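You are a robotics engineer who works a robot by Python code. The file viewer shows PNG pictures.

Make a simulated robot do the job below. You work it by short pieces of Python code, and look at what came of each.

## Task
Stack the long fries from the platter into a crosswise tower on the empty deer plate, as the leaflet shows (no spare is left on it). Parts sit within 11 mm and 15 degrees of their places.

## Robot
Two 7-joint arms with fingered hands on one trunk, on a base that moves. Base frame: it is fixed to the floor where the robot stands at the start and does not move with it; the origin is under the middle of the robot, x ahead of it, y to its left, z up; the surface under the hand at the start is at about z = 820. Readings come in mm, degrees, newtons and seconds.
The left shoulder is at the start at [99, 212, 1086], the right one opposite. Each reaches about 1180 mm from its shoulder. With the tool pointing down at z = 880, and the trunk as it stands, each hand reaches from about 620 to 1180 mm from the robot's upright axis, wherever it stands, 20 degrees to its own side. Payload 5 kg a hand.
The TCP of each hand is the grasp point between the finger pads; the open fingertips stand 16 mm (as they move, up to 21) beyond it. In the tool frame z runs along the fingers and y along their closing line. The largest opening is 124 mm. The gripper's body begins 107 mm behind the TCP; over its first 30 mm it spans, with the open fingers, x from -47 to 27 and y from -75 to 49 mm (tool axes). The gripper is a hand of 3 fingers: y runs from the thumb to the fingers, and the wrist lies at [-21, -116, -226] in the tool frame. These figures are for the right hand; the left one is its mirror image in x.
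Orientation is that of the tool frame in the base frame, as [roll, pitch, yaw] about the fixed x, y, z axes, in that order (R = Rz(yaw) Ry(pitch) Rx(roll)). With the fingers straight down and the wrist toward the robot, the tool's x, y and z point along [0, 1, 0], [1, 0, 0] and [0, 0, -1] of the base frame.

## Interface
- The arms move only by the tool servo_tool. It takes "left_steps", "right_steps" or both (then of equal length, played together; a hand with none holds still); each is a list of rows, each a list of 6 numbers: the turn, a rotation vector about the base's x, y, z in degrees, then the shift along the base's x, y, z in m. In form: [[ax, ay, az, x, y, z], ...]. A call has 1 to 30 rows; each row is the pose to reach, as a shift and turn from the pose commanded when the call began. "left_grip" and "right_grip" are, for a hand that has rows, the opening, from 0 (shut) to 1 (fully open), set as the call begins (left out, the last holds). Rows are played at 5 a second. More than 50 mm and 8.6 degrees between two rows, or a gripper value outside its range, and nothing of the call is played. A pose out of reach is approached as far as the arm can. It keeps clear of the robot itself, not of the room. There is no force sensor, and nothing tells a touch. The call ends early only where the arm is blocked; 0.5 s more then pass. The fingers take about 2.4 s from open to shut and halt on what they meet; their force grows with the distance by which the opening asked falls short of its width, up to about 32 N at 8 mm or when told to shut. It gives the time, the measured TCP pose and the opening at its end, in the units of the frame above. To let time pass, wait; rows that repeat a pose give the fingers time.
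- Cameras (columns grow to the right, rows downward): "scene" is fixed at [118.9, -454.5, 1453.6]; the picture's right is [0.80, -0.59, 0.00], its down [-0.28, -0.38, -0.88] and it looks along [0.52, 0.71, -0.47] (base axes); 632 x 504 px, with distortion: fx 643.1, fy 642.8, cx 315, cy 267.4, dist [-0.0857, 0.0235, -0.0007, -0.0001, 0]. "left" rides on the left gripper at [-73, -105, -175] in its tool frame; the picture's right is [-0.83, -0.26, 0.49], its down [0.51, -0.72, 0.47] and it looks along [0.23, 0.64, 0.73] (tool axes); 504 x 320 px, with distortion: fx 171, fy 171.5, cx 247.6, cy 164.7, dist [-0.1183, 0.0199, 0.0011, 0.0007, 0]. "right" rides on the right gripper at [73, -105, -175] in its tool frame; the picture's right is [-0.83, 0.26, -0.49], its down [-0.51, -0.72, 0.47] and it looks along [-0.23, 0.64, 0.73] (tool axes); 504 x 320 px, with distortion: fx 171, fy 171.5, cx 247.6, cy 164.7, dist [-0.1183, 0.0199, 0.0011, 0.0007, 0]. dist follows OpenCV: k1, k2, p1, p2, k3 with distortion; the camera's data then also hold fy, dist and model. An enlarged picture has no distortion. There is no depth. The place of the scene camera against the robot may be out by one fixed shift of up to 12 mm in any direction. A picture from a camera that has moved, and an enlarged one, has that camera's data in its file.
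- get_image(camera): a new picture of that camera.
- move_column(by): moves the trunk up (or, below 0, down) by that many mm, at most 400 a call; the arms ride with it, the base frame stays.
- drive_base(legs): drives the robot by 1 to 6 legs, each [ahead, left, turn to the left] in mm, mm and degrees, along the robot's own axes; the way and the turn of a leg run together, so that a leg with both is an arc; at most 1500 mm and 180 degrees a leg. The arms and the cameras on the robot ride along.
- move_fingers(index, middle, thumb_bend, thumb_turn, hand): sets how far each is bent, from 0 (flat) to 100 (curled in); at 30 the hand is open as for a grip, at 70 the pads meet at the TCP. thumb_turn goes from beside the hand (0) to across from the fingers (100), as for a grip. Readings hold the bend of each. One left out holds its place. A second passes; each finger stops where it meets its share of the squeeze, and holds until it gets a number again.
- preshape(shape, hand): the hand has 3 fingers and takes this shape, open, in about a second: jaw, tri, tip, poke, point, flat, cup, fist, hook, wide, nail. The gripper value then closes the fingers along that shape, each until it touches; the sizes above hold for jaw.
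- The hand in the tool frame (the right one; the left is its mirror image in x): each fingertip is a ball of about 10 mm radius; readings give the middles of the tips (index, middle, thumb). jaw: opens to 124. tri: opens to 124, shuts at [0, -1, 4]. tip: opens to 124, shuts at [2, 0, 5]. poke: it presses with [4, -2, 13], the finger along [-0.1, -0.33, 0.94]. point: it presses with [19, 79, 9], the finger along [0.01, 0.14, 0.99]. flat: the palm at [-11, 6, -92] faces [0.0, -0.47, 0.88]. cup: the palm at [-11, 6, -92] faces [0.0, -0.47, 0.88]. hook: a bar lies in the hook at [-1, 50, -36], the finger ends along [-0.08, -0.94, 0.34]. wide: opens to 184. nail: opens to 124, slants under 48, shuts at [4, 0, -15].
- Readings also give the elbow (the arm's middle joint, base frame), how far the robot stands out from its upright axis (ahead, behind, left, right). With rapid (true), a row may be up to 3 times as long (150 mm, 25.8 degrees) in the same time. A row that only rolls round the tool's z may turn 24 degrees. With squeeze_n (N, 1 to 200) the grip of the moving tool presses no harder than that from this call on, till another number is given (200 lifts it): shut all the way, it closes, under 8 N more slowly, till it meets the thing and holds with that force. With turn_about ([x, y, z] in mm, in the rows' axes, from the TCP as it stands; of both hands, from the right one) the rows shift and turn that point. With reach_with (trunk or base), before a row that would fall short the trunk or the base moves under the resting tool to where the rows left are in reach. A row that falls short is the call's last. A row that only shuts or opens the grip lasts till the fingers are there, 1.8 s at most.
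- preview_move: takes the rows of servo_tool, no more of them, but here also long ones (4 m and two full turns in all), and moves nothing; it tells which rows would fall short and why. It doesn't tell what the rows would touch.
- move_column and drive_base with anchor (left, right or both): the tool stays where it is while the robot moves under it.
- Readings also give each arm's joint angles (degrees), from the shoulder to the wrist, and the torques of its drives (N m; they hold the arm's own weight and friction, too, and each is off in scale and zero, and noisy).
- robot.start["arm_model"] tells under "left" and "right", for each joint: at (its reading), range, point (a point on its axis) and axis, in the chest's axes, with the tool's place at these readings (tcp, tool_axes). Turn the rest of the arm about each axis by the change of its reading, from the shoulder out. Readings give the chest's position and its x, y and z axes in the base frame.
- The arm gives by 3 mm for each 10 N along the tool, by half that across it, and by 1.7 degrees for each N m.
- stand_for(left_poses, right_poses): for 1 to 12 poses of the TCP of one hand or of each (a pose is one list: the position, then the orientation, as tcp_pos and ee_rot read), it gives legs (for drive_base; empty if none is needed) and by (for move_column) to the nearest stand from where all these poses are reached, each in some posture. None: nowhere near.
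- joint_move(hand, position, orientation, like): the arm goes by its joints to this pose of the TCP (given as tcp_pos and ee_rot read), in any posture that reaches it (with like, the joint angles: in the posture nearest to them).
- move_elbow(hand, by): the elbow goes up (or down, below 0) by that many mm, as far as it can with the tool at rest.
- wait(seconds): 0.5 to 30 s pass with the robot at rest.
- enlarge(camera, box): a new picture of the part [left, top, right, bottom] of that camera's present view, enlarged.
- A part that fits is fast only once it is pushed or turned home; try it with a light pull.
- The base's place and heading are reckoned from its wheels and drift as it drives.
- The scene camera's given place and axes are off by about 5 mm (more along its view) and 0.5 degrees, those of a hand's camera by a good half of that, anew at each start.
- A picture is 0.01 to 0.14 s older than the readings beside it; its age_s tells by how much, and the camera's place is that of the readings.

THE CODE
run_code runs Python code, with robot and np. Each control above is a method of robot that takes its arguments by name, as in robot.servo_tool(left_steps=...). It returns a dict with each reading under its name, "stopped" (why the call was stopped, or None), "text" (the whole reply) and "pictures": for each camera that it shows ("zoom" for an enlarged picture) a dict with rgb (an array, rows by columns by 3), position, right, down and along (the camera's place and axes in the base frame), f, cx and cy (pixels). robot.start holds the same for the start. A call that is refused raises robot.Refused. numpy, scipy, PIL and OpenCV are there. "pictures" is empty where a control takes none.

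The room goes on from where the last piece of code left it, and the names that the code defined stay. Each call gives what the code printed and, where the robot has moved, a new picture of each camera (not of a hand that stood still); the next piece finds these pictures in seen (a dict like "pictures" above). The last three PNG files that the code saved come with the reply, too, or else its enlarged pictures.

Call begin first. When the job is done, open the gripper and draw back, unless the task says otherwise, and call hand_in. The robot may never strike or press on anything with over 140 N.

Request:
begin()

```text
The code runs in /workdir/runs/start0.
clock: 0.0
left_tcp_pos: [493.5, 556.3, 1137.8]
left_ee_rot: [-180.0, -0.1, 90.0]
left_gripper_width: 123.8
left_shape: jaw
left_bend: [30.0, 30.0, 30.0, 97.0]
left_fingertips: [[-9.5, 71.3, 4.2], [16.5, 71.6, 4.4], [-0.1, -71.7, 2.1]]
left_joint angles: [32.4, 79.0, 54.2, 118.0, 88.6, -105.2, 19.7]
left_joint torques: [16.1, 43.26, 11.18, 1.79, -0.36, 1.49, 0.01]
left_elbow: [114.8, 686.1, 1023.9]
right_tcp_pos: [702.5, 59.7, 1114.6]
right_ee_rot: [-180.0, 0.0, 90.0]
right_gripper_width: 123.8
right_shape: jaw
right_bend: [30.0, 30.0, 30.0, 97.0]
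right_fingertips: [[9.2, 70.4, 3.7], [-15.8, 71.9, 5.2], [-0.3, -72.0, 1.9]]
right_joint angles: [126.4, 18.9, -57.4, 107.3, 59.4, -115.2, 71.2]
right_joint torques: [33.32, 1.44, 9.43, -2.49, -1.29, 0.51, 0.13]
right_elbow: [561.8, -338.0, 1109.5]
trunk travel left (down, up): [-275.0, 288.0]
robot x, y, heading: [-2.2, -2.0, -0.1]
stands out: [798.0, 297.0, 766.0, 423.0]
chest position: [83.1, 0.0, 1098.2]
chest axes: [[0.8074, 0.0, -0.59], [0.0, 1.0, 0.0], [0.59, 0.0, 0.8074]]
at 0 s; pictures: scene, right, left
```

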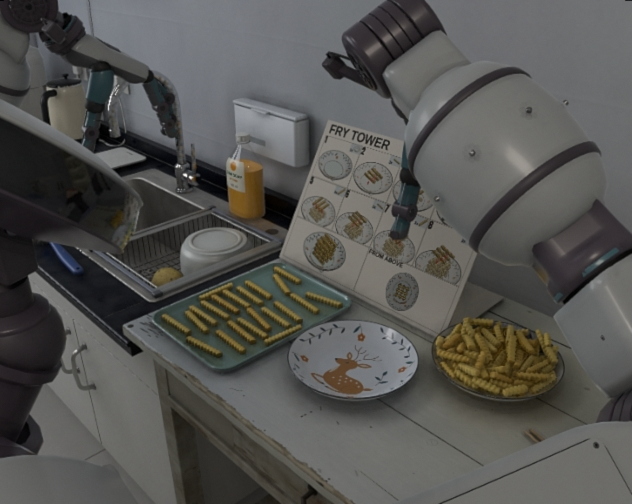

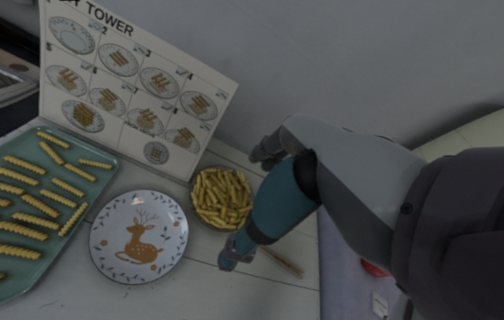

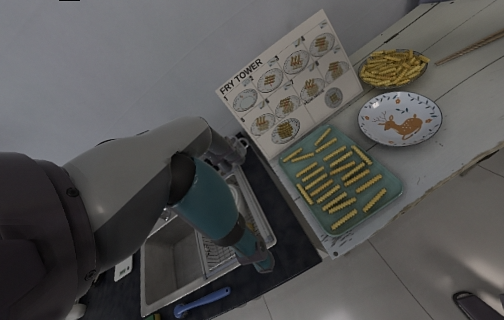

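```python
from PIL import Image
import cv2
def sv(name, rgb, s=1):
    im=Image.fromarray(np.asarray(rgb).astype(np.uint8))
    if s!=1: im=im.resize((int(im.width*s),int(im.height*s)),Image.LANCZOS)
    im.save(name)
r=robot.enlarge(camera="right", box=[30,0,240,190]); print(r['text']); sv('a.png', r['pictures']['zoom']['rgb'])
r=robot.enlarge(camera="scene", box=[270,110,480,340]); sv('b.png', r['pictures']['zoom']['rgb'])
r=robot.enlarge(camera="scene", box=[140,245,360,385]); sv('c.png', r['pictures']['zoom']['rgb'])
print({k:v for k,v in r['pictures']['zoom'].items() if k!='rgb'}, r['pictures']['zoom']['rgb'].shape)
print(robot.start.keys())
print(robot.start['arm_model'])
for k,p in robot.start['pictures'].items(): print(k,{a:b for a,b in p.items() if a!='rgb'})
```

```text
1.40 times; it has an f, cx and cy of its own
{'position': array([ 118.9, -454.5, 1453.6]), 'right': array([ 0.8038, -0.5949,  0.    ]), 'down': array([-0.281 , -0.3796, -0.8814]), 'along': array([ 0.5244,  0.7085, -0.4723]), 'f': 1832.2, 'cx': 503.2, 'cy': 115.0, 'age_s': 0.122} (504, 632, 3)
dict_keys(['stopped', 'text', 'clock', 'left_tcp_pos', 'left_ee_rot', 'left_gripper_width', 'left_shape', 'left_bend', 'left_fingertips', 'left_joint angles', 'left_joint torques', 'left_elbow', 'right_tcp_pos', 'right_ee_rot', 'right_gripper_width', 'right_shape', 'right_bend', 'right_fingertips', 'right_joint angles', 'right_joint torques', 'right_elbow', 'trunk travel left (down, up)', 'robot x, y, heading', 'stands out', 'chest position', 'chest axes', 'pictures', 'arm_model'])
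{'left': {'at': [32.36, 79.02, 54.16, 118.04, 88.57, -105.17, 19.69], 'range': [[-66.0, 170.0], [-23.0, 147.0], [-147.0, 147.0], [2.0, 144.0], [-164.0, 164.0], [-115.0, 115.0], [-172.0, 172.0]], 'point': [[20.0, 127.9, 0.0], [20.0, 211.7, 0.0], [34.6, 352.6, -23.1], [71.3, 686.9, -41.6], [77.4, 674.7, 103.5], [81.3, 577.0, 387.5], [133.9, 577.0, 371.6]], 'axis': [[0.0, -1.0, 0.0], [0.8447, 0.0, 0.5352], [-0.102, -0.9817, 0.161], [0.9924, -0.1116, -0.0517], [-0.0127, 0.3252, -0.9456], [-0.0975, -0.9415, -0.3225], [-0.9571, -0.0001, 0.2896]], 'slides': [False, False, False, False, False, False, False], 'tcp': [307.8, 555.7, 273.8], 'tool_axes': [[-0.0001, 1.0, 0.0001], [0.8073, 0.0, 0.5901], [0.5901, 0.0001, -0.8073]]}, 'right': {'at': [126.44, 18.89, -57.38, 107.25, 59.44, -115.16, 71.24], 'range': [[-66.0, 170.0], [-23.0, 147.0], [-147.0, 147.0], [2.0, 144.0], [-164.0, 164.0], [-115.0, 115.0], [-172.0, 172.0]], 'point': [[20.0, -128.0, 0.0], [20.0, -211.7, 0.0], [129.2, -258.2, 80.7], [380.5, -338.0, 290.3], [360.0, -219.5, 372.7], [263.3, 37.8, 493.5], [315.9, 37.8, 477.5]], 'axis': [[0.0, -1.0, 0.0], [0.594, 0.0, -0.8044], [0.7611, -0.3238, 0.562], [-0.6407, -0.51, 0.5739], [-0.322, 0.8571, 0.4022], [0.2743, -0.3221, 0.9061], [0.9571, -0.0005, -0.2899]], 'slides': [False, False, False, False, False, False, False], 'tcp': [489.8, 59.1, 379.7], 'tool_axes': [[0.0006, 1.0, 0.0005], [0.8075, -0.0008, 0.5899], [0.5899, 0.0, -0.8075]]}}
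scene {'position': array([ 118.9, -454.5, 1453.6]), 'right': array([ 0.8038, -0.5949,  0.    ]), 'down': array([-0.281 , -0.3796, -0.8814]), 'along': array([ 0.5244,  0.7085, -0.4723]), 'f': 643.1, 'cx': 315.0, 'cy': 267.4, 'fy': 642.8, 'dist': array([-0.0857,  0.0235, -0.0007, -0.0001,  0.    ]), 'model': 'radial', 'age_s': 0.122}
right {'position': array([ 597.5,  132.8, 1290.5]), 'right': array([ 0.2609, -0.8297,  0.4934]), 'down': array([-0.7219, -0.507 , -0.4709]), 'along': array([ 0.6409, -0.2333, -0.7313]), 'f': 171.0, 'cx': 247.6, 'cy': 164.7, 'fy': 171.5, 'dist': array([-0.1183,  0.0199,  0.0011,  0.0007,  0.    ]), 'model': 'radial', 'age_s': 0.031}
left {'position': array([ 387.1,  482. , 1313.6]), 'right': array([-0.2602, -0.8299, -0.4936]), 'down': array([-0.7212,  0.5069, -0.472 ]), 'along': array([ 0.6419,  0.2332, -0.7305]), 'f': 171.0, 'cx': 247.6, 'cy': 164.7, 'fy': 171.5, 'dist': array([-0.1183,  0.0199,  0.0011,  0.0007,  0.    ]), 'model': 'radial', 'age_s': 0.036}
at 0 s; pictures: a.png, b.png, c.png
```

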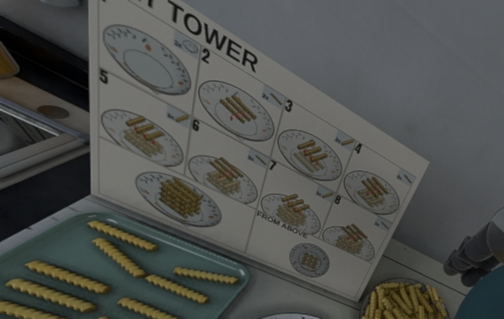

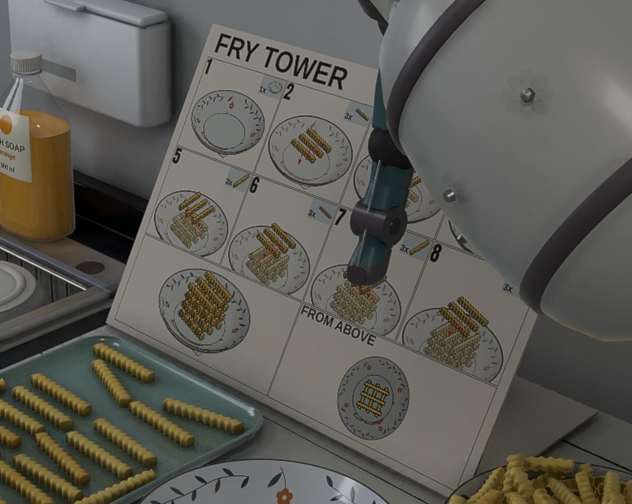

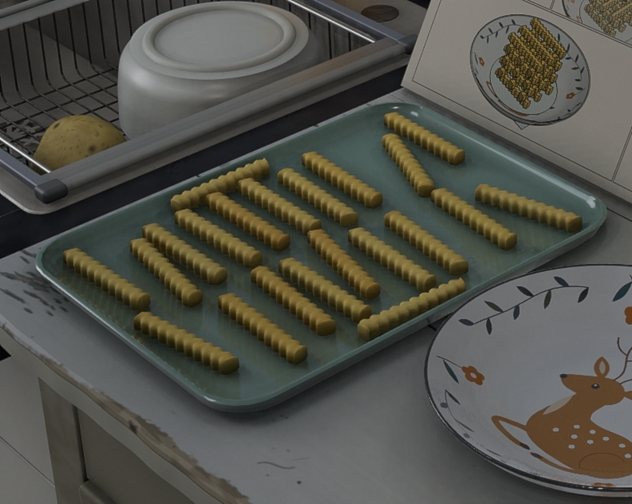

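```python
def zoom(cam, box, name, s=1.5, gain=1.5):
    r=robot.enlarge(camera=cam, box=box); p=r['pictures']['zoom']
    sv(name, np.clip(p['rgb']*float(gain),0,255), s); return p
zoom('scene',[305,135,400,210],'a.png')
zoom('scene',[290,185,385,275],'b.png')
zoom('scene',[365,240,455,315],'c.png')
```

```text
at 0 s; pictures: a.png, b.png, c.png
```

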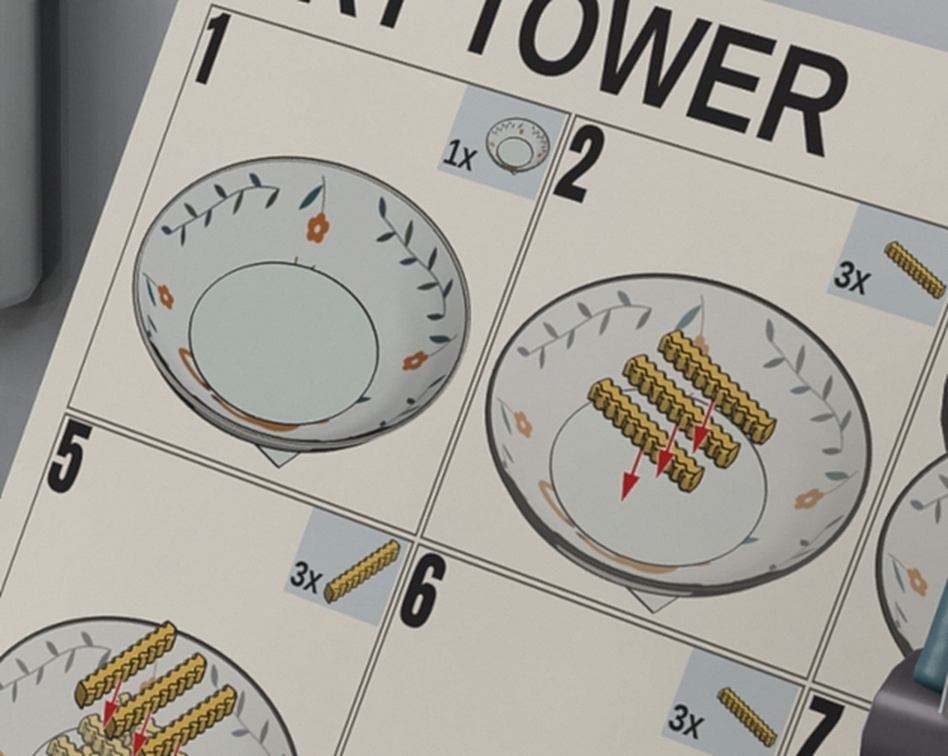

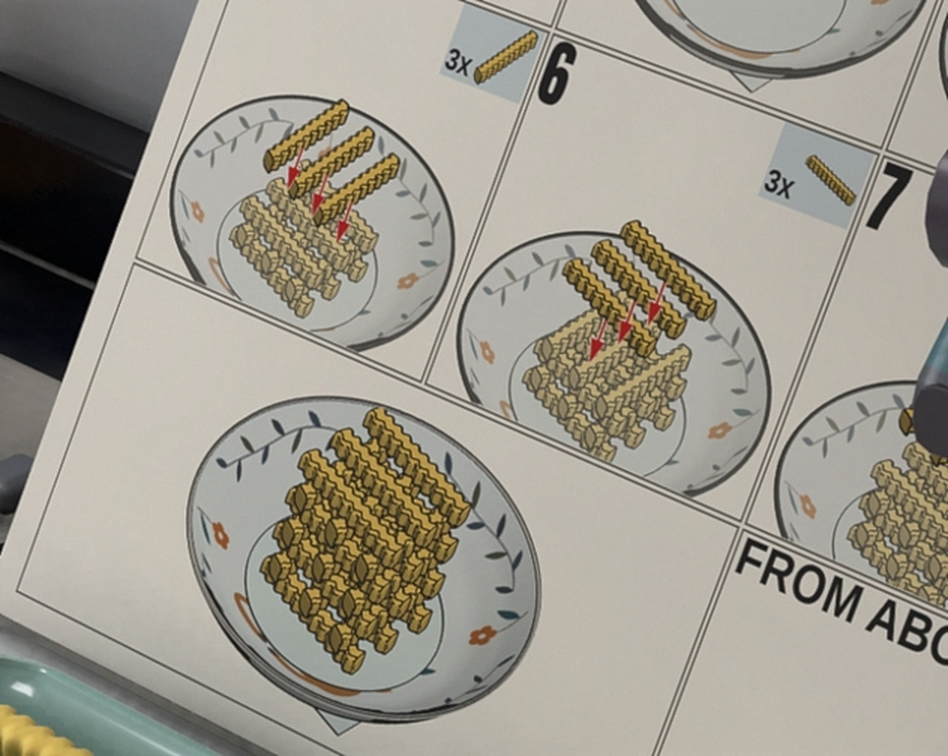

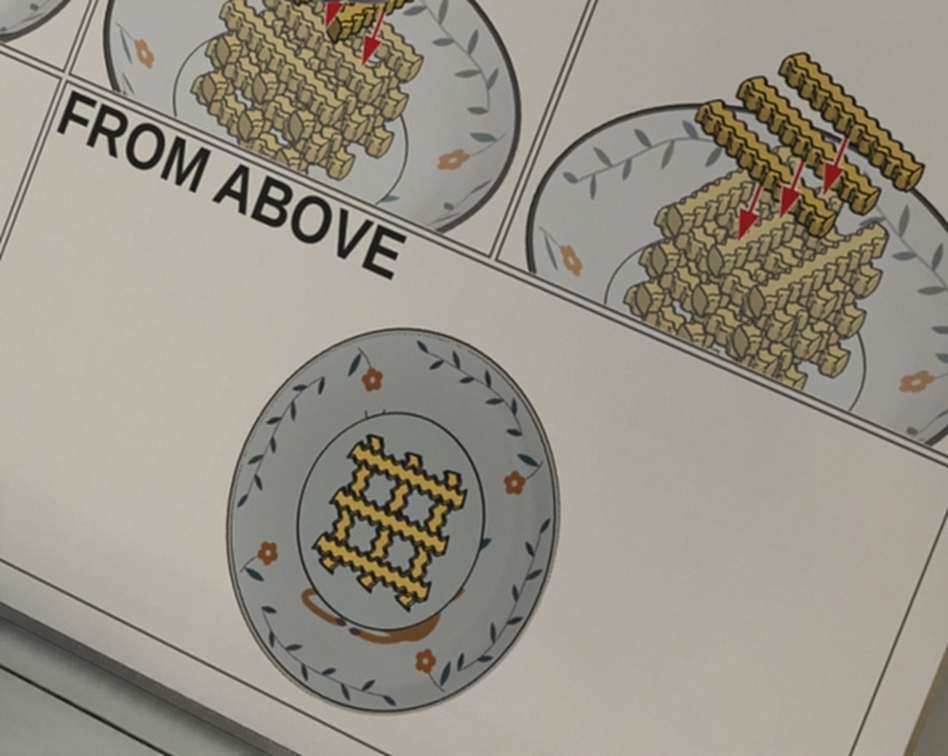

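```python
from scipy.spatial.transform import Rotation as Rot
def ray(p,u,v):
    if 'dist' in p and p['dist'] is not None:
        K=np.array([[p['f'],0,p['cx']],[0,p.get('fy',p['f']),p['cy']],[0,0,1]])
        xy=cv2.undistortPointsIter(np.array([[[u,v]]],float),K,np.array(p['dist'],float),None,None,(3,100,1e-9))[0,0]
    else: xy=np.array([(u-p['cx'])/p['f'],(v-p['cy'])/p['f']])
    d=xy[0]*np.array(p['right'])+xy[1]*np.array(p['down'])+np.array(p['along'])
    return np.array(p['position'],float), d/np.linalg.norm(d)
def bp(p,u,v,z):
    o,d=ray(p,u,v); return o+d*(z-o[2])/d[2]
def proj(p,P):
    P=np.atleast_2d(np.asarray(P,float))-np.array(p['position'])
    x=P@np.array(p['right']); y=P@np.array(p['down']); z=P@np.array(p['along'])
    x=x/z;y=y/z
    if 'dist' in p and p['dist'] is not None:
        k1,k2,p1,p2,k3=p['dist']; r2=x*x+y*y; f=1+k1*r2+k2*r2*r2+k3*r2**3
        x,y=x*f+2*p1*x*y+p2*(r2+2*x*x), y*f+p1*(r2+2*y*y)+2*p2*x*y
    return np.stack([p['f']*x+p['cx'],p.get('fy',p['f'])*y+p['cy']],-1)
def tri(obs):
    A=np.zeros((3,3));b=np.zeros(3)
    for p,u,v in obs:
        o,d=ray(p,u,v);M=np.eye(3)-np.outer(d,d);A+=M;b+=M@o
    P=np.linalg.solve(A,b)
    return P,[round(float(np.linalg.norm(np.cross(P-ray(p,u,v)[0],ray(p,u,v)[1]))),1) for p,u,v in obs]
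def ortho(p,x0,x1,y0,y1,z,s=3):
    # image: up=+x, left=+y
    xs=x1-(np.arange(int((x1-x0)*s))+.5)/s; ys=y1-(np.arange(int((y1-y0)*s))+.5)/s
    X,Y=np.meshgrid(xs,ys,indexing='ij')
    uv=proj(p,np.stack([X.ravel(),Y.ravel(),np.full(X.size,z)],-1)).astype(np.float32)
    return cv2.remap(np.asarray(p['rgb']).astype(np.uint8),uv[:,0].reshape(X.shape),uv[:,1].reshape(X.shape),cv2.INTER_CUBIC)
def grid(im,x0,x1,y0,y1,s,step=50):
    im=im.copy()
    for x in range(int(np.ceil(x0/step)*step),int(x1)+1,step):
        r=int((x1-x)*s); cv2.line(im,(0,r),(12,r),(255,0,0),1); cv2.putText(im,str(x),(14,r+4),0,0.4,(255,255,255),1)
        for y in range(int(np.ceil(y0/step)*step),int(y1)+1,step):
            c=int((y1-y)*s); cv2.drawMarker(im,(c,r),(255,0,0),cv2.MARKER_CROSS,7,1)
    for y in range(int(np.ceil(y0/step)*step),int(y1)+1,step):
        c=int((y1-y)*s); cv2.putText(im,str(y),(c-12,12),0,0.4,(255,255,255),1)
    return im
S0=robot.start['pictures']
for n,k in (('a.png','scene'),('b.png','right'),('c.png','left')):
    im=ortho(S0[k],400,1000,-300,500,830,1.3)
    sv(n,grid(np.clip(im*1.5,0,255).astype(np.uint8),400,1000,-300,500,1.3))
```

```text
at 0 s; pictures: a.png, b.png, c.png
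```

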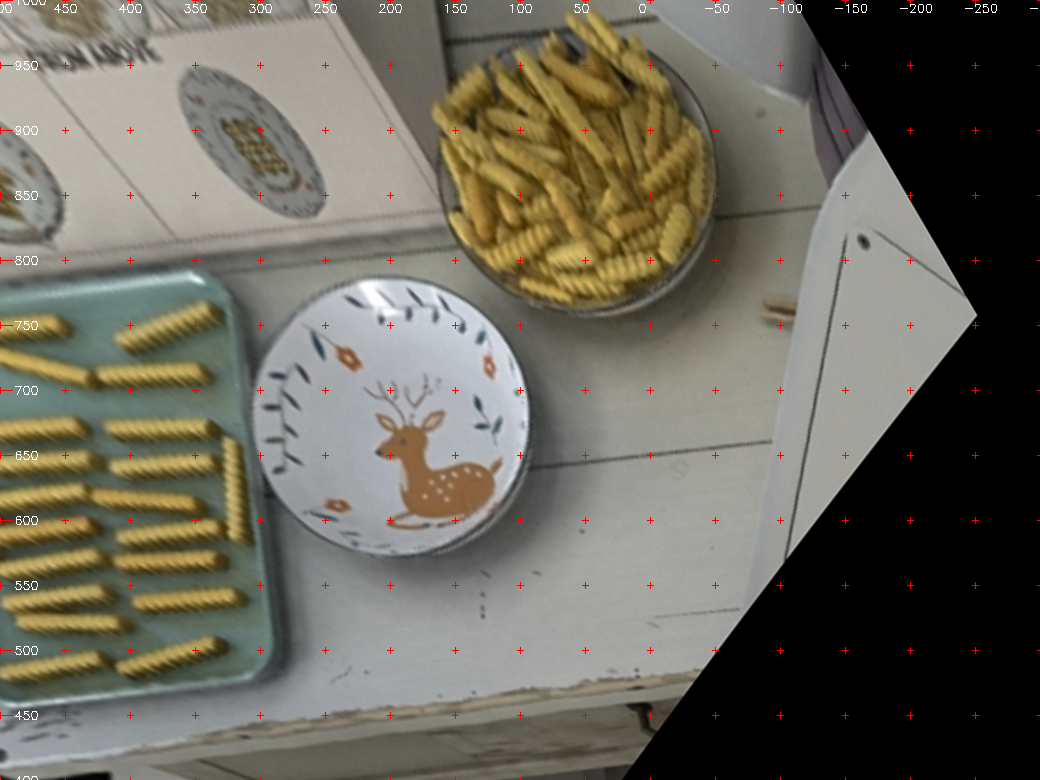

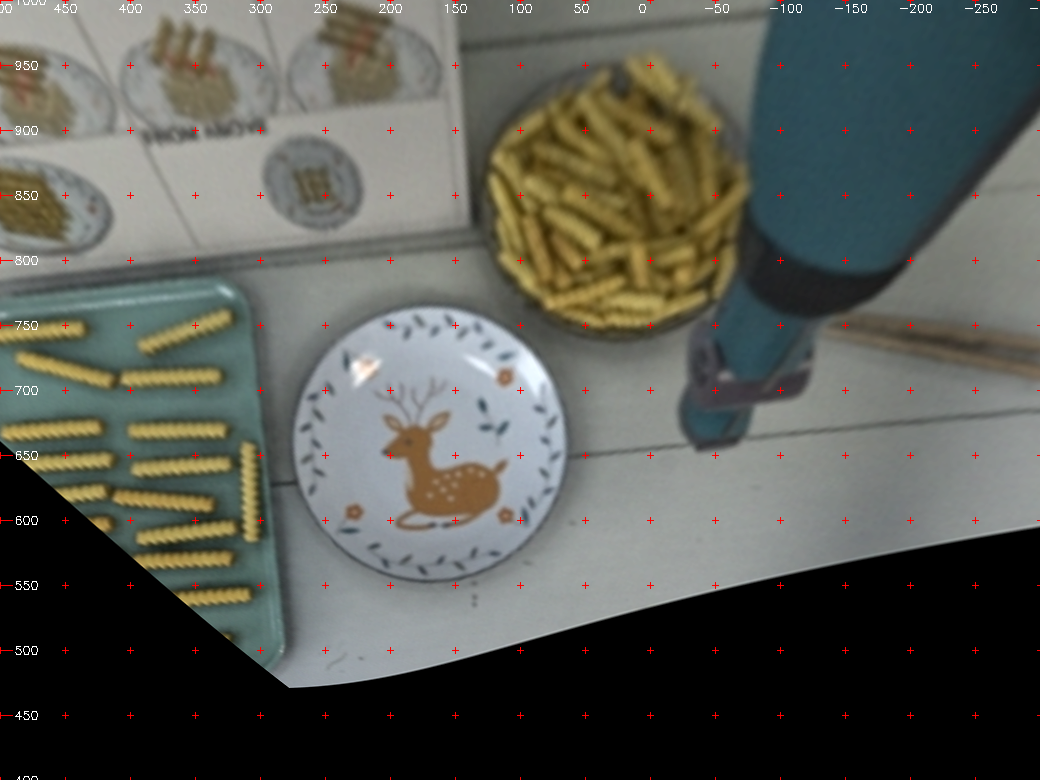

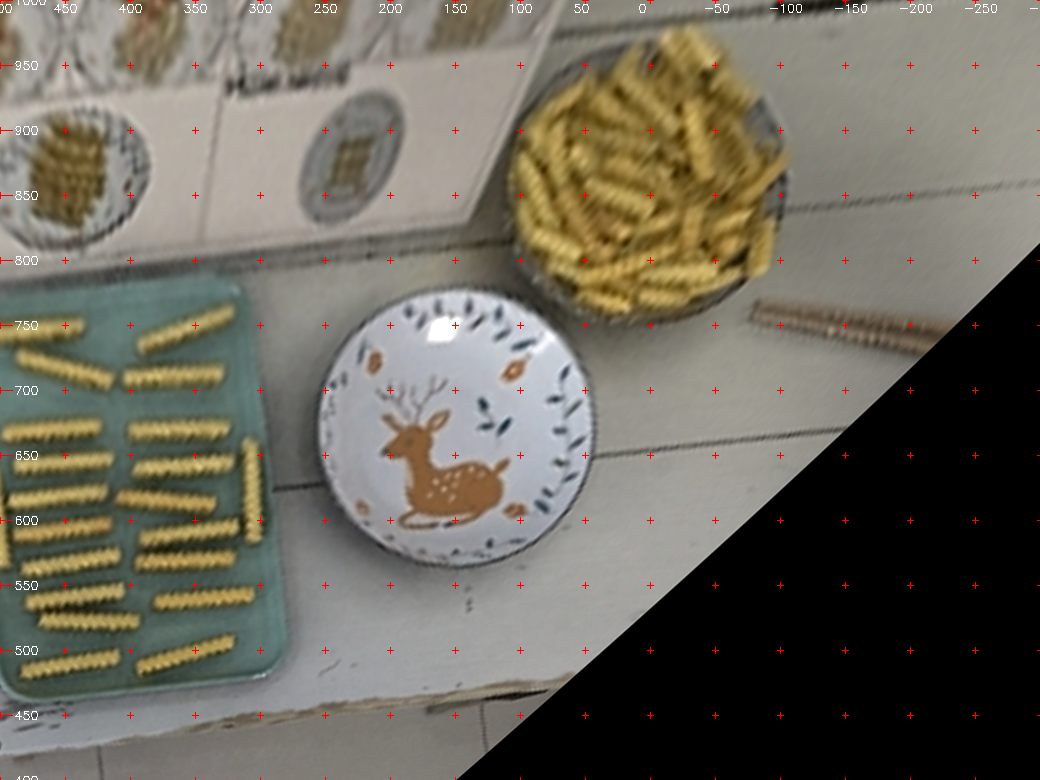

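```python
ST=dict(robot.start)
def upd(r):
    for k,v in r.items():
        if k not in('pictures','text'): ST[k]=v
    if r.get('stopped'): print('STOPPED:',r['stopped'])
    return r
def pose(h): return np.array(ST[h+'_tcp_pos'],float), Rot.from_euler('xyz',ST[h+'_ee_rot'],degrees=True)
def Rdown(yaw=0):  # yaw 0: tool y along +x
    return Rot.from_euler('xyz',[180,0,90+yaw],degrees=True)
def rows_to(h,P,R=None,step=40,astep=7,n=None):
    p0,R0=pose(h)
    if R is None: rv=np.zeros(3)
    else: rv=(R*R0.inv()).as_rotvec(degrees=True)
    d=np.asarray(P,float)-p0
    if n is None: n=max(1,int(np.ceil(max(np.linalg.norm(d)/step,np.linalg.norm(rv)/astep))))
    return [list(rv*(i+1)/n)+list(d*(i+1)/n/1000) for i in range(n)]
def move(h,P,R=None,step=40,astep=7,grip=None,**kw):
    rows=rows_to(h,P,R,step,astep)
    assert len(rows)<=30,len(rows)
    a={h+'_steps':rows}
    if grip is not None: a[h+'_grip']=grip
    r=upd(robot.servo_tool(**a,**kw))
    return r
def show(h): print(h,ST[h+'_tcp_pos'],ST[h+'_ee_rot'],'w',ST[h+'_gripper_width'],'j',ST[h+'_joint angles'],'el',ST[h+'_elbow'],'t',ST['clock'])
print(robot.preview_move(right_steps=rows_to('right',[720,-280,1080]))['text'])
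r=move('right',[720,-280,1080]); print(r['text'])
```

```text
every row is in reach
right fingertips at the last pose, as now bent (base frame): [[791.0, -272.0, 1077.0], [792.0, -297.0, 1076.0], [648.0, -281.0, 1079.0]]
clock: 2.5
left_tcp_pos: [492.8, 556.6, 1137.5]
left_ee_rot: [-180.0, -0.1, 90.0]
left_gripper_width: 123.8
left_shape: jaw
left_bend: [30.0, 30.0, 30.0, 97.0]
left_fingertips: [[-9.5, 71.3, 4.2], [16.5, 71.6, 4.4], [-0.1, -71.7, 2.1]]
left_joint angles: [32.8, 77.7, 52.7, 118.7, 87.5, -105.2, 19.4]
left_joint torques: [15.5, 44.24, 10.81, 2.4, -0.15, 1.57, 0.02]
left_elbow: [113.3, 685.2, 1023.0]
right_tcp_pos: [721.6, -279.7, 1079.5]
right_ee_rot: [-180.0, 0.0, 90.0]
right_gripper_width: 123.9
right_shape: jaw
right_bend: [30.0, 30.0, 30.0, 97.0]
right_fingertips: [[9.2, 70.4, 3.7], [-15.8, 71.9, 5.2], [-0.3, -72.0, 1.9]]
right_joint angles: [127.6, 61.5, -65.2, 114.9, 72.9, -90.7, 49.7]
right_joint torques: [28.14, 1.04, 10.9, -4.91, -1.15, 1.04, 0.13]
right_elbow: [355.2, -617.6, 1120.2]
right joints allow a turn about the tool's z of: [110.0, -190.0]
trunk travel left (down, up): [-275.0, 288.0]
robot x, y, heading: [-2.2, -1.9, -0.1]
stands out: [817.0, 296.0, 765.0, 706.0]
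chest position: [81.2, 0.5, 1109.3]
chest axes: [[0.8129, -0.0002, -0.5824], [-0.0001, 1.0, -0.0006], [0.5824, 0.0006, 0.8129]]
at 2 s; pictures: scene, right
```

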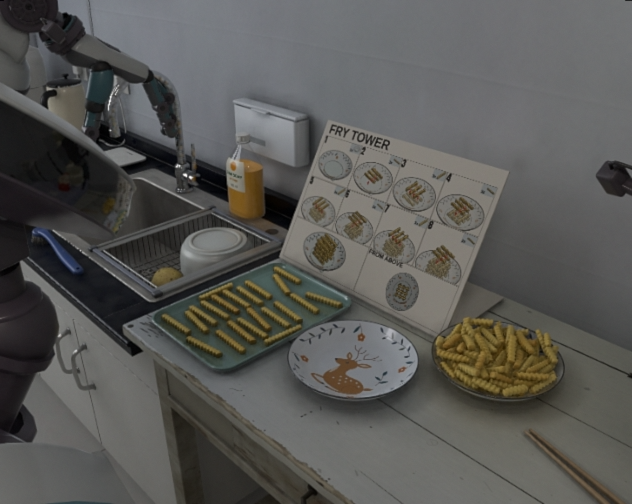

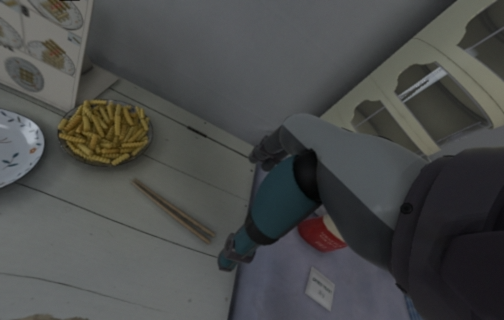

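```python
pL=zoom('scene',[270,110,520,345],'a.png',2)
p1=zoom('scene',[385,165,505,240],'b.png')
pA=zoom('scene',[352,240,457,324],'c.png',2)
```

```text
at 2 s; pictures: a.png, b.png, c.png
```

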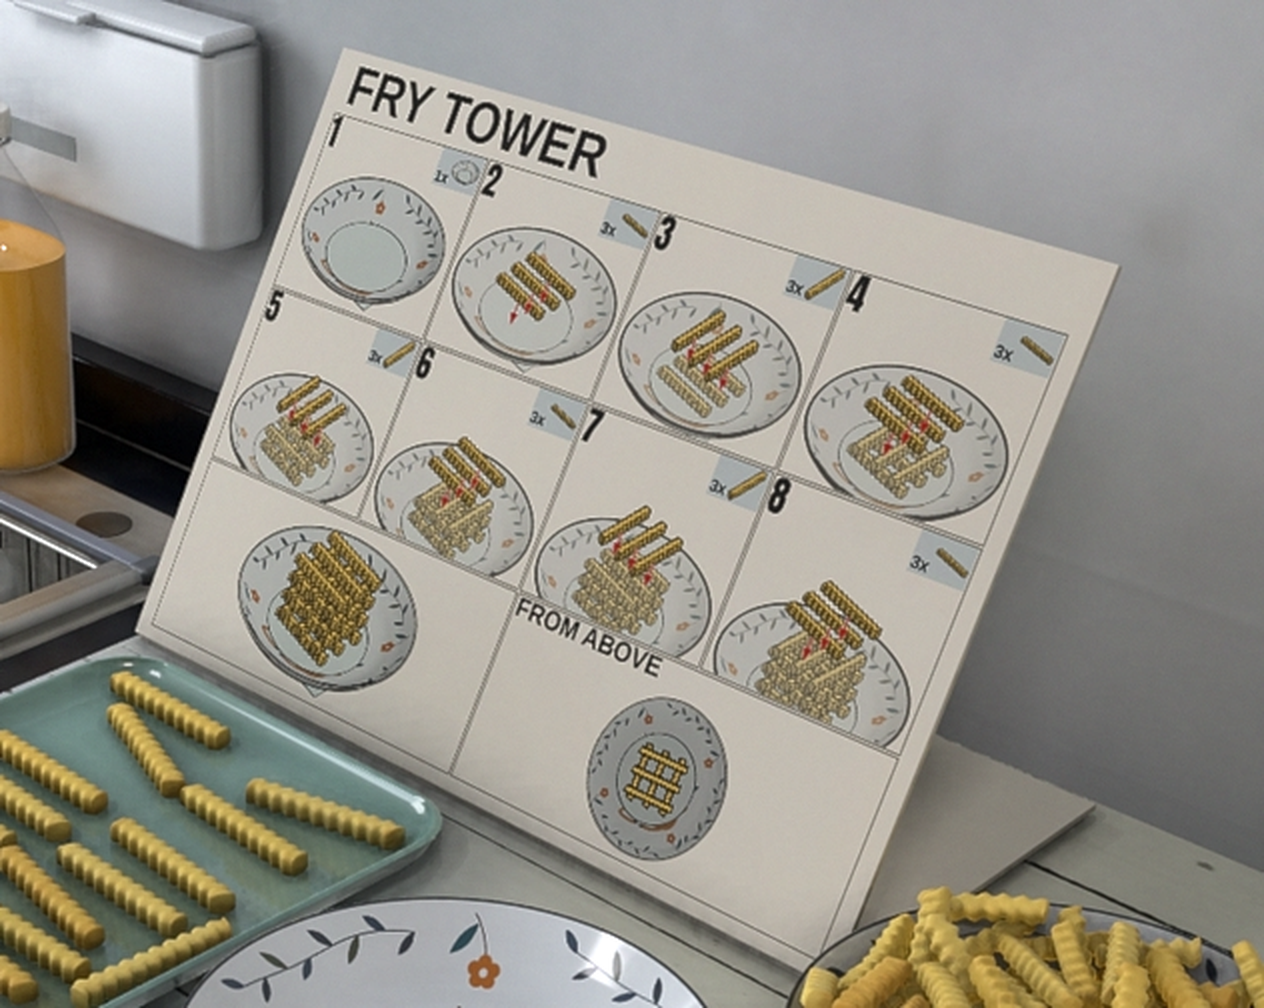

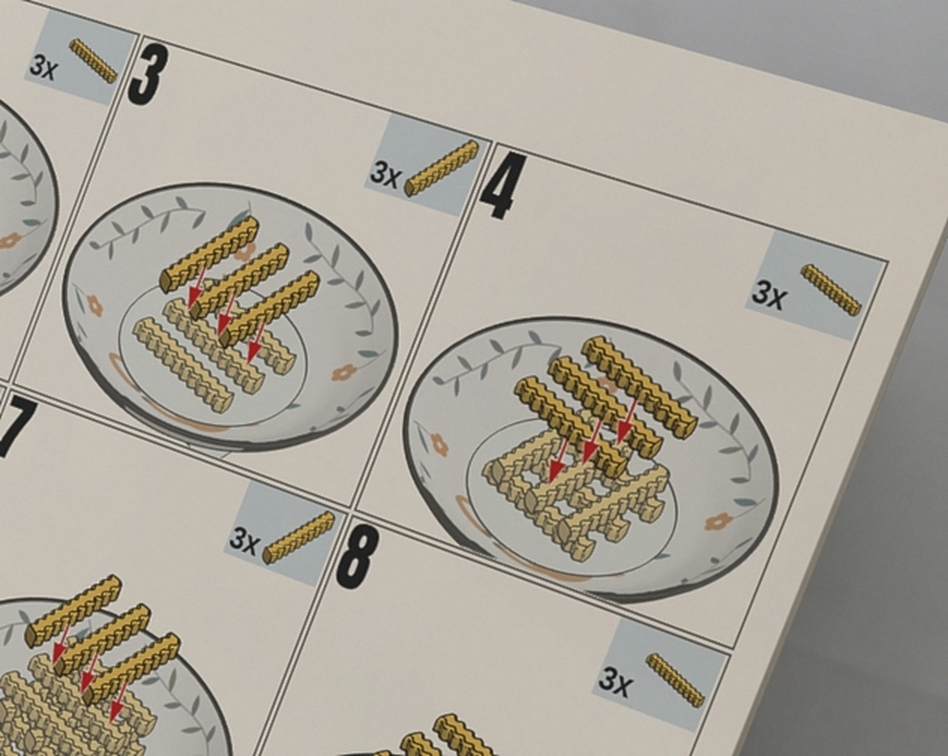

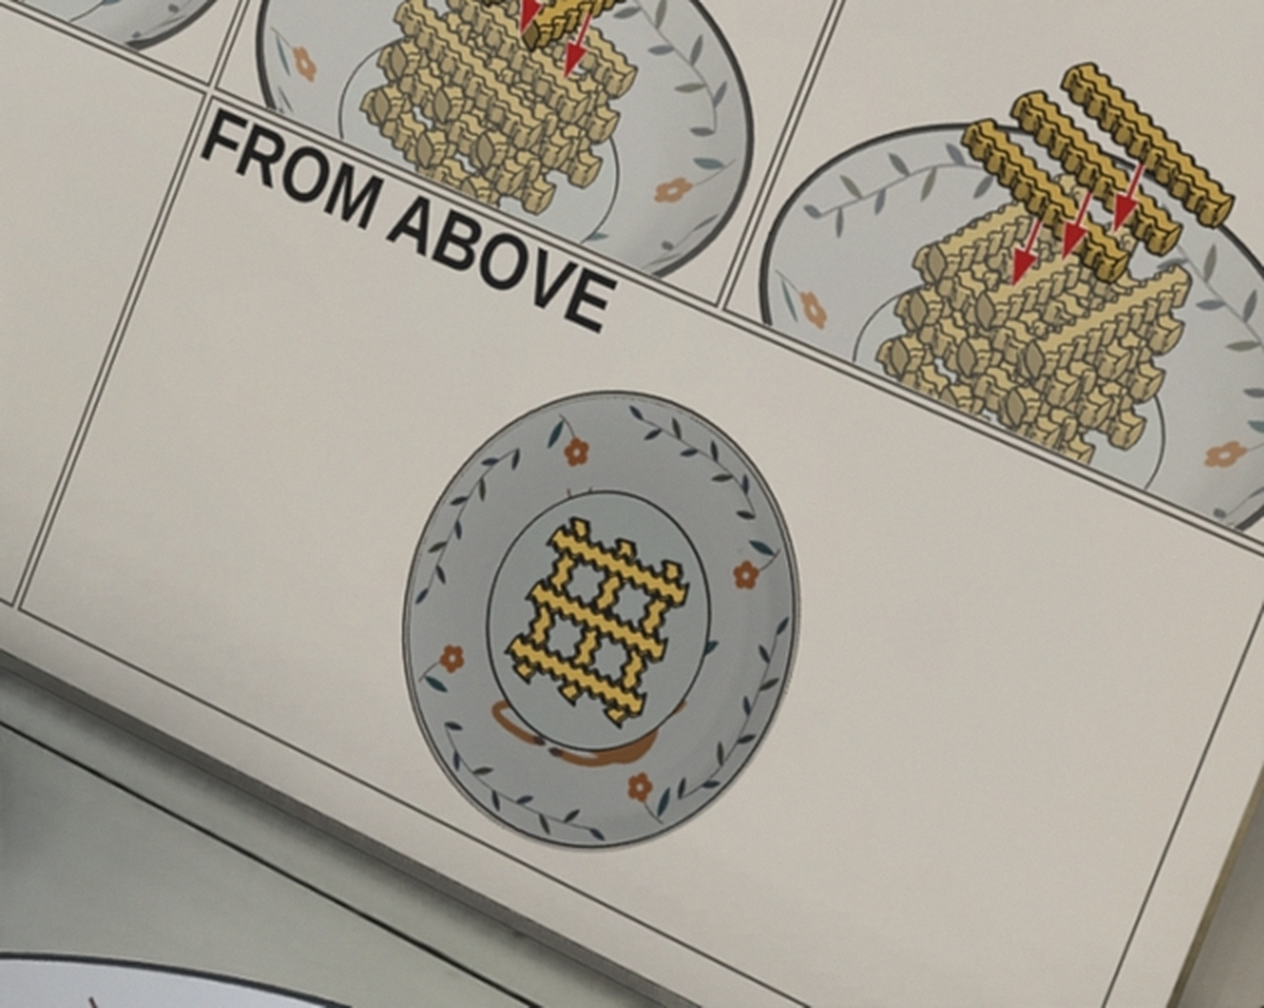

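```python
c=[(335,113),(1068,333),(823,955),(152,625)]
D=[ray(pL,u/2-.25,v/2-.25)[1] for u,v in c]
h=np.cross(np.cross(D[0],D[1]),np.cross(D[3],D[2]));h/=np.linalg.norm(h)
v=np.cross(np.cross(D[0],D[3]),np.cross(D[1],D[2]));v/=np.linalg.norm(v)
if h[1]>0:h=-h
if v[2]>0:v=-v
print(h,v,np.degrees(np.arccos(h@v)))
n=np.cross(h,v);n/=np.linalg.norm(n)
o=np.array(pL['position']); B=bp(pL,136/2,636/2,822); print(B)
def onleaf(p,u,v_):
    o,d=ray(p,u,v_); return o+d*((B-o)@n)/(d@n)
C=onleaf(pA,601/2,620/2); print(C)
def rect(p,C,w,s):
    a=(np.arange(int(2*w*s))+.5)/s-w
    U,V=np.meshgrid(a,a)
    uv=proj(p,C+U.reshape(-1,1)*h+V.reshape(-1,1)*v).astype(np.float32)
    return cv2.remap(np.asarray(p['rgb']).astype(np.uint8),uv[:,0].reshape(U.shape),uv[:,1].reshape(U.shape),cv2.INTER_CUBIC)
sv('a.png',np.clip(rect(pA,C,45,11)*1.6,0,255))
pP=zoom('scene',[280,300,425,415],'b.png',2)
pR=robot.start['pictures']['right']
```

```text
[ 0.14449599 -0.98946306 -0.00915235] [-0.4747487  -0.06967962 -0.87735878] 89.52008361751432
[784.15618246 572.5042212  822.        ]
[850.98293102 266.46488675 859.18681429]
at 2 s; pictures: a.png, b.png
```

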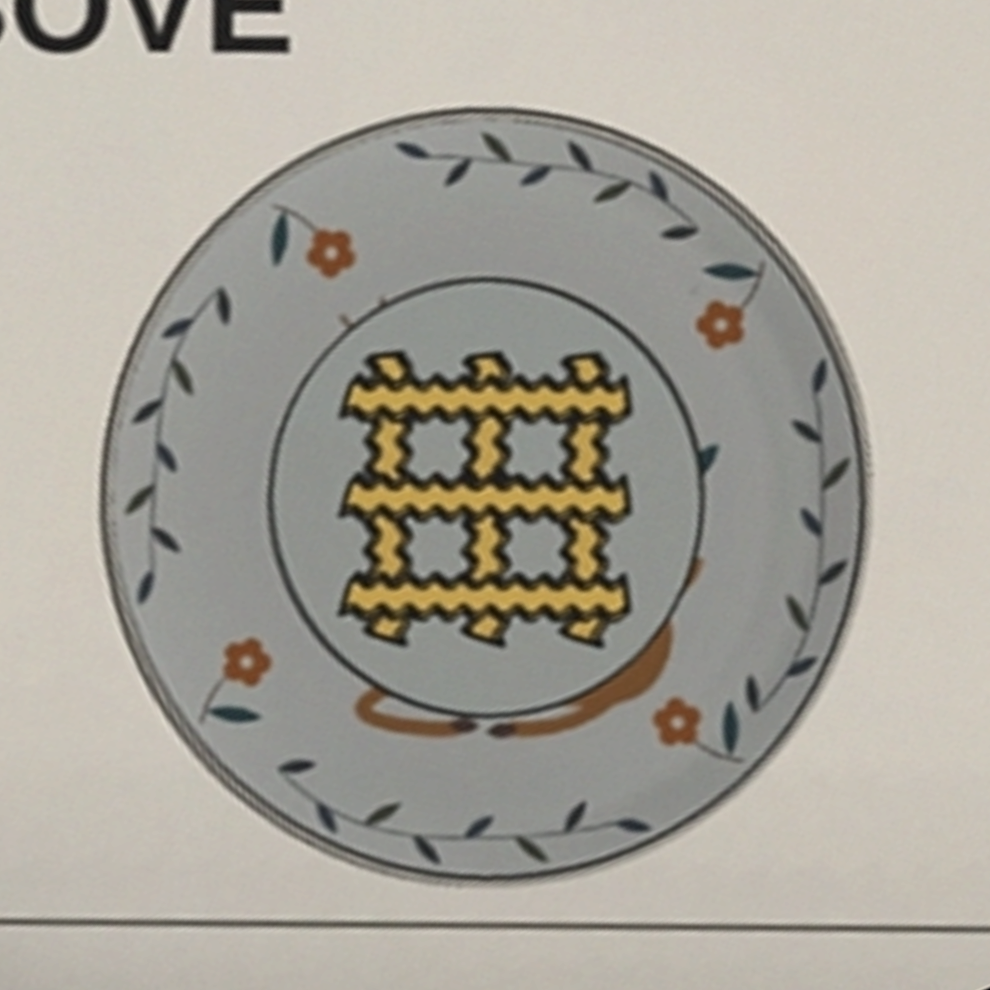

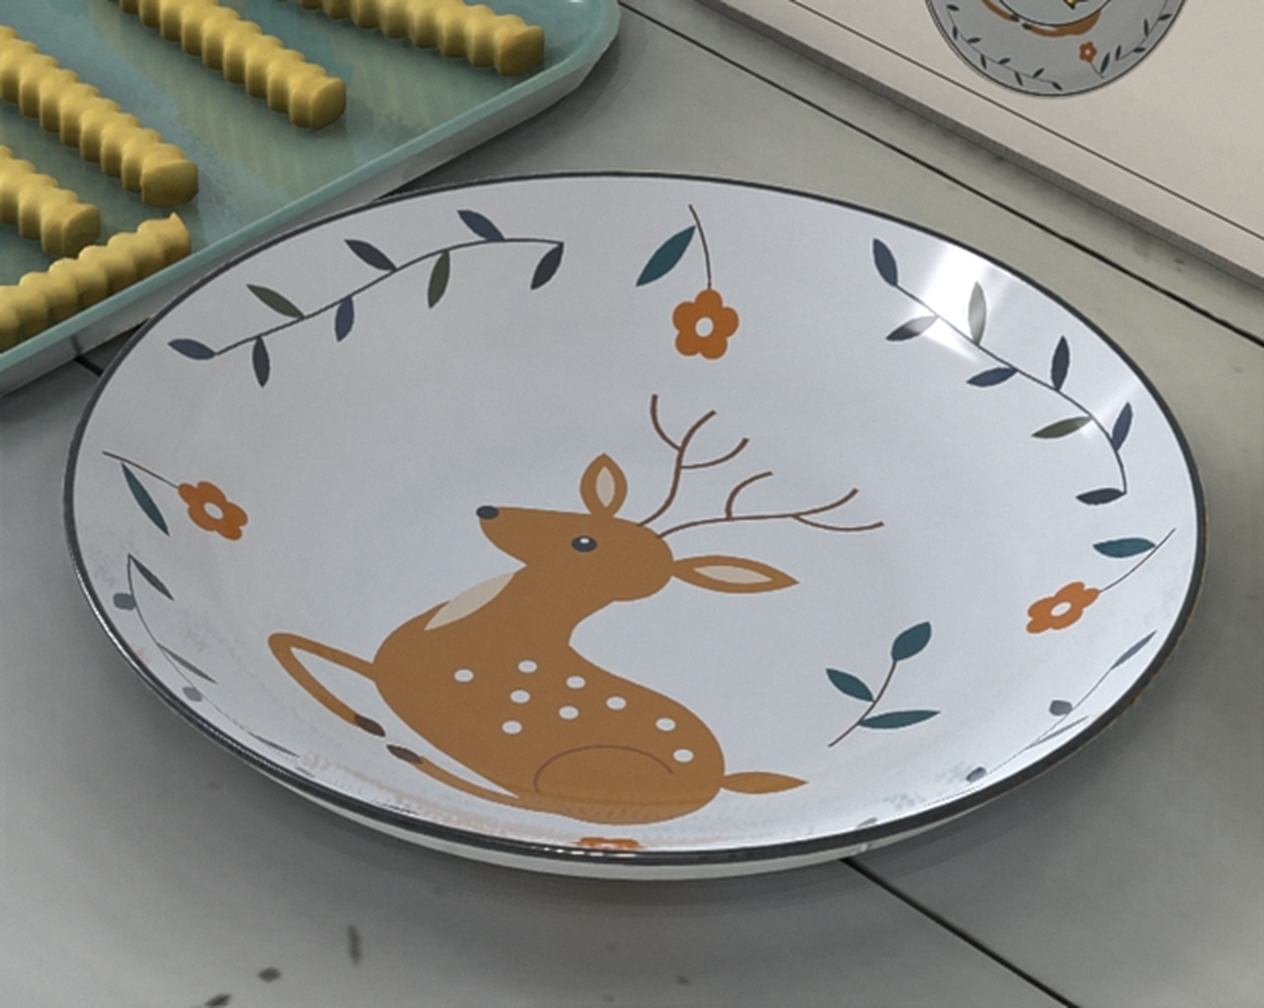

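```python
print(robot.preview_move(left_steps=rows_to('left',[620,330,1000],Rdown(0)))['text'])
r=move('left',[620,330,1000],Rdown(0)); show('left')
r=upd(robot.preshape(shape='nail',hand='left')); print(r['text'])
for g in (0.7,0.5,0.39,0.3,0.2,0.15,0.1,0.05,0):
    r=upd(robot.servo_tool(left_steps=[[0]*6]*3,left_grip=g)); print(g,r['left_gripper_width'],r['left_fingertips'],r['left_bend'],r['left_tcp_pos'],r['clock'])
r=upd(robot.servo_tool(left_steps=[[0]*6]*3,left_grip=0.17))
p=robot.get_image(camera='scene')['pictures']['scene']
uv=proj(p,ST['left_tcp_pos'])[0];print(uv)
pz=zoom('scene',[uv[0]-60,uv[1]-70,uv[0]+60,uv[1]+26],'a.png',1.5,2)
uv=proj(r['pictures']['left'],ST['left_tcp_pos'])[0] if 'left' in r['pictures'] else None;print(uv, r['pictures'].keys())
```

```text
every row is in reach
left fingertips at the last pose, as now bent (base frame): [[691.0, 320.0, 996.0], [691.0, 345.0, 995.0], [548.0, 329.0, 998.0]]
left [618.8, 329.3, 1000.0] [-180.0, -0.1, 90.0] w 123.7 j [13.3, 108.2, 33.7, 131.0, 78.9, -63.8, 57.1] el [189.5, 657.9, 1239.1] t 5.1
clock: 6.0
left_tcp_pos: [618.8, 329.3, 999.9]
left_ee_rot: [-180.0, -0.1, 90.0]
left_gripper_width: 116.1
left_shape: nail
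left_bend: [31.0, 92.0, 30.0, 97.0]
left_fingertips: [[-0.3, 71.2, 2.9], [13.1, -4.3, -55.5], [-0.1, -71.7, 2.1]]
left_joint angles: [13.3, 108.1, 33.7, 131.0, 78.9, -63.8, 57.1]
left_joint torques: [24.0, 30.37, 15.96, -1.01, -0.8, 1.02, 0.04]
left_elbow: [186.2, 660.7, 1242.6]
right_tcp_pos: [720.6, -280.0, 1079.8]
right_ee_rot: [-180.0, 0.0, 90.0]
right_gripper_width: 123.9
right_shape: jaw
right_bend: [30.0, 30.0, 30.0, 97.0]
right_fingertips: [[9.2, 70.4, 3.7], [-15.8, 71.9, 5.2], [-0.3, -72.0, 1.9]]
right_joint angles: [127.8, 61.4, -65.1, 114.8, 72.9, -90.9, 49.7]
right_joint torques: [27.47, -0.2, 10.77, -4.79, -0.98, 1.14, 0.2]
right_elbow: [354.3, -618.1, 1116.8]
trunk travel left (down, up): [-287.0, 277.0]
robot x, y, heading: [-2.2, -2.0, -0.1]
stands out: [817.0, 296.0, 752.0, 706.0]
chest position: [81.8, 0.4, 1107.8]
chest axes: [[0.8123, 0.0, -0.5832], [0.0, 1.0, 0.0], [0.5832, 0.0, 0.8123]]
0.7 84.4 [[-0.3, 53.9, 5.0], [12.9, -4.2, -56.7], [-0.9, -54.0, 3.6]] [42.0, 93.0, 43.0, 99.0] [618.6, 328.1, 1000.5] 8.3
0.5 62.2 [[-1.7, 40.3, -2.9], [13.4, -5.5, -57.0], [-0.5, -41.1, -3.9]] [54.0, 93.0, 45.0, 100.0] [618.6, 328.1, 1000.6] 9.8
0.39 47.9 [[-2.6, 33.9, -14.6], [12.3, -4.2, -57.2], [-1.9, -34.8, -16.4]] [64.0, 93.0, 44.0, 100.0] [618.6, 328.1, 1000.6] 11.4
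0.3 37.7 [[-4.7, 28.7, -15.0], [12.9, -4.5, -55.4], [-3.1, -28.7, -16.7]] [70.0, 93.0, 50.0, 100.0] [618.6, 328.1, 1000.6] 12.8
0.2 25.3 [[-3.9, 23.8, -15.2], [12.7, -4.9, -57.1], [-2.4, -23.8, -17.1]] [72.0, 93.0, 50.0, 100.0] [618.6, 328.1, 1000.6] 14.5
0.15 15.7 [[-5.3, 18.8, -13.8], [12.7, -4.9, -57.1], [-3.4, -19.6, -16.0]] [72.0, 93.0, 50.0, 100.0] [618.6, 328.1, 1000.6] 15.9
0.1 10.9 [[-5.4, 14.8, -16.1], [13.7, -5.3, -57.7], [-3.0, -14.5, -17.8]] [74.0, 94.0, 50.0, 100.0] [618.6, 328.1, 1000.6] 17.0
0.05 5.8 [[-6.5, 12.0, -14.8], [13.9, -3.6, -56.2], [-3.0, -13.7, -16.8]] [74.0, 93.0, 51.0, 100.0] [618.6, 328.1, 1000.6] 18.0
0 0.1 [[-7.5, 5.3, -14.9], [12.7, -4.8, -64.2], [-1.5, -6.9, -18.3]] [76.0, 97.0, 56.0, 100.0] [618.6, 328.1, 1000.6] 19.3
[275.12965042 243.56753208]
None dict_keys([])
at 21 s; pictures: scene, left, a.png
```

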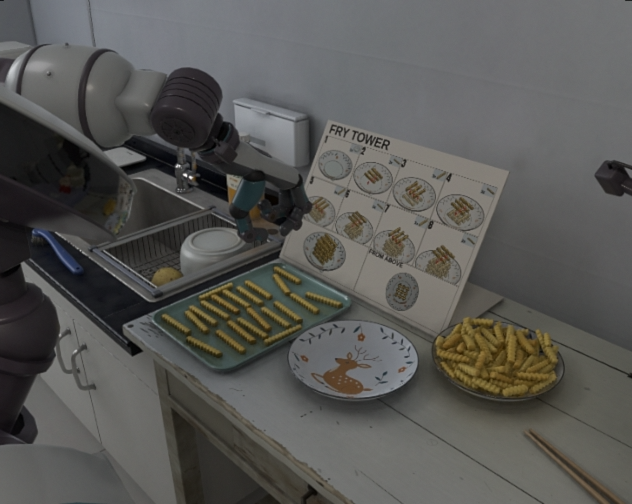

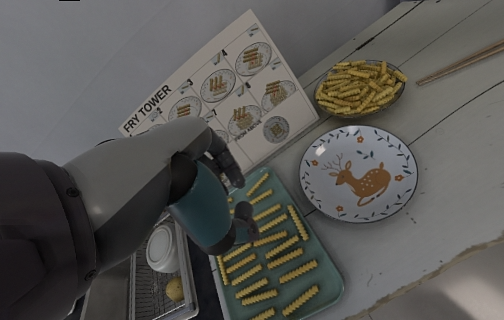

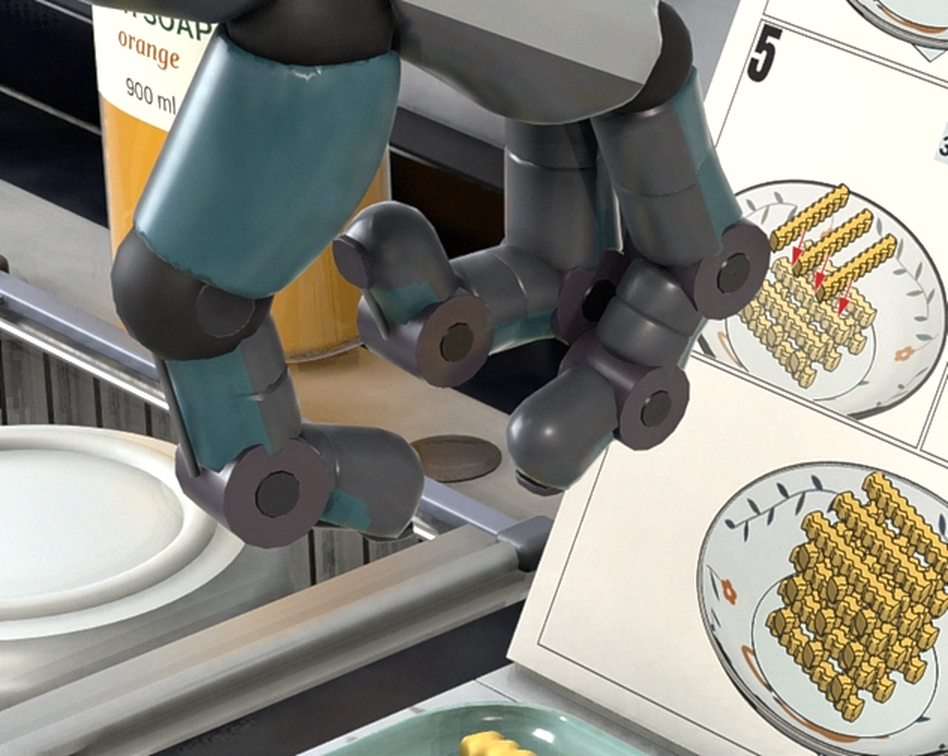

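```python
r=upd(robot.preshape(shape='tip',hand='left'))
r=move('left',[640,200,980],Rdown(-36)); show('left')
TIP={}
for g in (0.8,0.75,0.7,0.65,0.6,0.55,0.5,0.3,0.2,0.1,0.68):
    r=upd(robot.servo_tool(left_steps=[[0]*6]*3,left_grip=g)); print(g,r['left_gripper_width'],r['left_fingertips'],r['left_bend'],r['left_tcp_pos'],r['clock'])
    if g==0.1:
        uv=proj(S0['scene'],ST['left_tcp_pos'])[0]
        pz=zoom('scene',[uv[0]-60,uv[1]-70,uv[0]+60,uv[1]+26],'b.png',1.5,2)
uv=proj(S0['scene'],ST['left_tcp_pos'])[0];print(uv)
pz=zoom('scene',[uv[0]-60,uv[1]-70,uv[0]+60,uv[1]+26],'a.png',1.5,2)
```

```text
left [642.9, 202.1, 978.9] [179.8, 0.3, 54.0] w 117.8 j [-0.1, 120.4, 40.8, 126.0, 95.7, -41.7, 24.9] el [273.2, 611.6, 1293.1] t 23.8
0.8 100.4 [[0.7, 59.3, 5.4], [12.9, -5.5, -57.0], [-0.4, -61.2, 4.4]] [37.0, 93.0, 38.0, 98.0] [643.1, 201.8, 978.8] 25.5
0.75 96.3 [[0.0, 55.8, 5.0], [13.2, -4.4, -56.0], [0.1, -56.9, 4.2]] [39.0, 93.0, 39.0, 99.0] [643.1, 201.8, 978.8] 26.5
0.7 85.1 [[-0.3, 51.4, 5.1], [13.2, -4.4, -56.0], [0.0, -53.4, 4.0]] [42.0, 93.0, 42.0, 99.0] [643.1, 201.8, 978.8] 27.7
0.65 79.1 [[0.3, 50.0, 4.8], [12.8, -3.7, -55.5], [-0.3, -51.1, 4.0]] [44.0, 93.0, 44.0, 99.0] [643.1, 201.8, 978.8] 28.7
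0.6 73.7 [[0.2, 46.5, 4.6], [12.5, -4.5, -56.8], [-0.4, -48.2, 5.1]] [46.0, 93.0, 46.0, 100.0] [643.1, 201.8, 978.8] 29.7
0.55 67.5 [[0.1, 43.0, 4.9], [12.6, -4.4, -56.0], [-0.3, -46.2, 4.5]] [48.0, 93.0, 48.0, 100.0] [643.1, 201.8, 978.8] 30.7
0.5 61.8 [[0.3, 39.8, 5.3], [12.6, -4.4, -56.0], [0.0, -42.3, 4.2]] [49.0, 93.0, 50.0, 100.0] [643.1, 201.8, 978.8] 31.7
0.3 35.8 [[-0.8, 28.7, 5.1], [13.2, -4.7, -56.8], [-0.1, -30.4, 3.4]] [57.0, 93.0, 58.0, 100.0] [643.1, 201.8, 978.8] 33.5
0.2 23.6 [[-2.0, 21.8, 4.6], [12.6, -3.7, -56.1], [0.2, -23.0, 4.0]] [61.0, 93.0, 62.0, 100.0] [643.1, 201.8, 978.8] 34.7
0.1 12.6 [[-3.3, 16.3, 5.3], [13.1, -4.3, -56.9], [0.0, -16.8, 4.0]] [65.0, 93.0, 66.0, 100.0] [643.1, 201.8, 978.8] 35.9
0.68 85.6 [[0.3, 50.5, 4.7], [13.1, -4.3, -56.9], [-0.4, -52.4, 4.1]] [42.0, 93.0, 43.0, 100.0] [643.1, 201.8, 978.8] 37.9
[335.62027243 282.10258711]
at 38 s; pictures: scene, left, b.png, a.png
```

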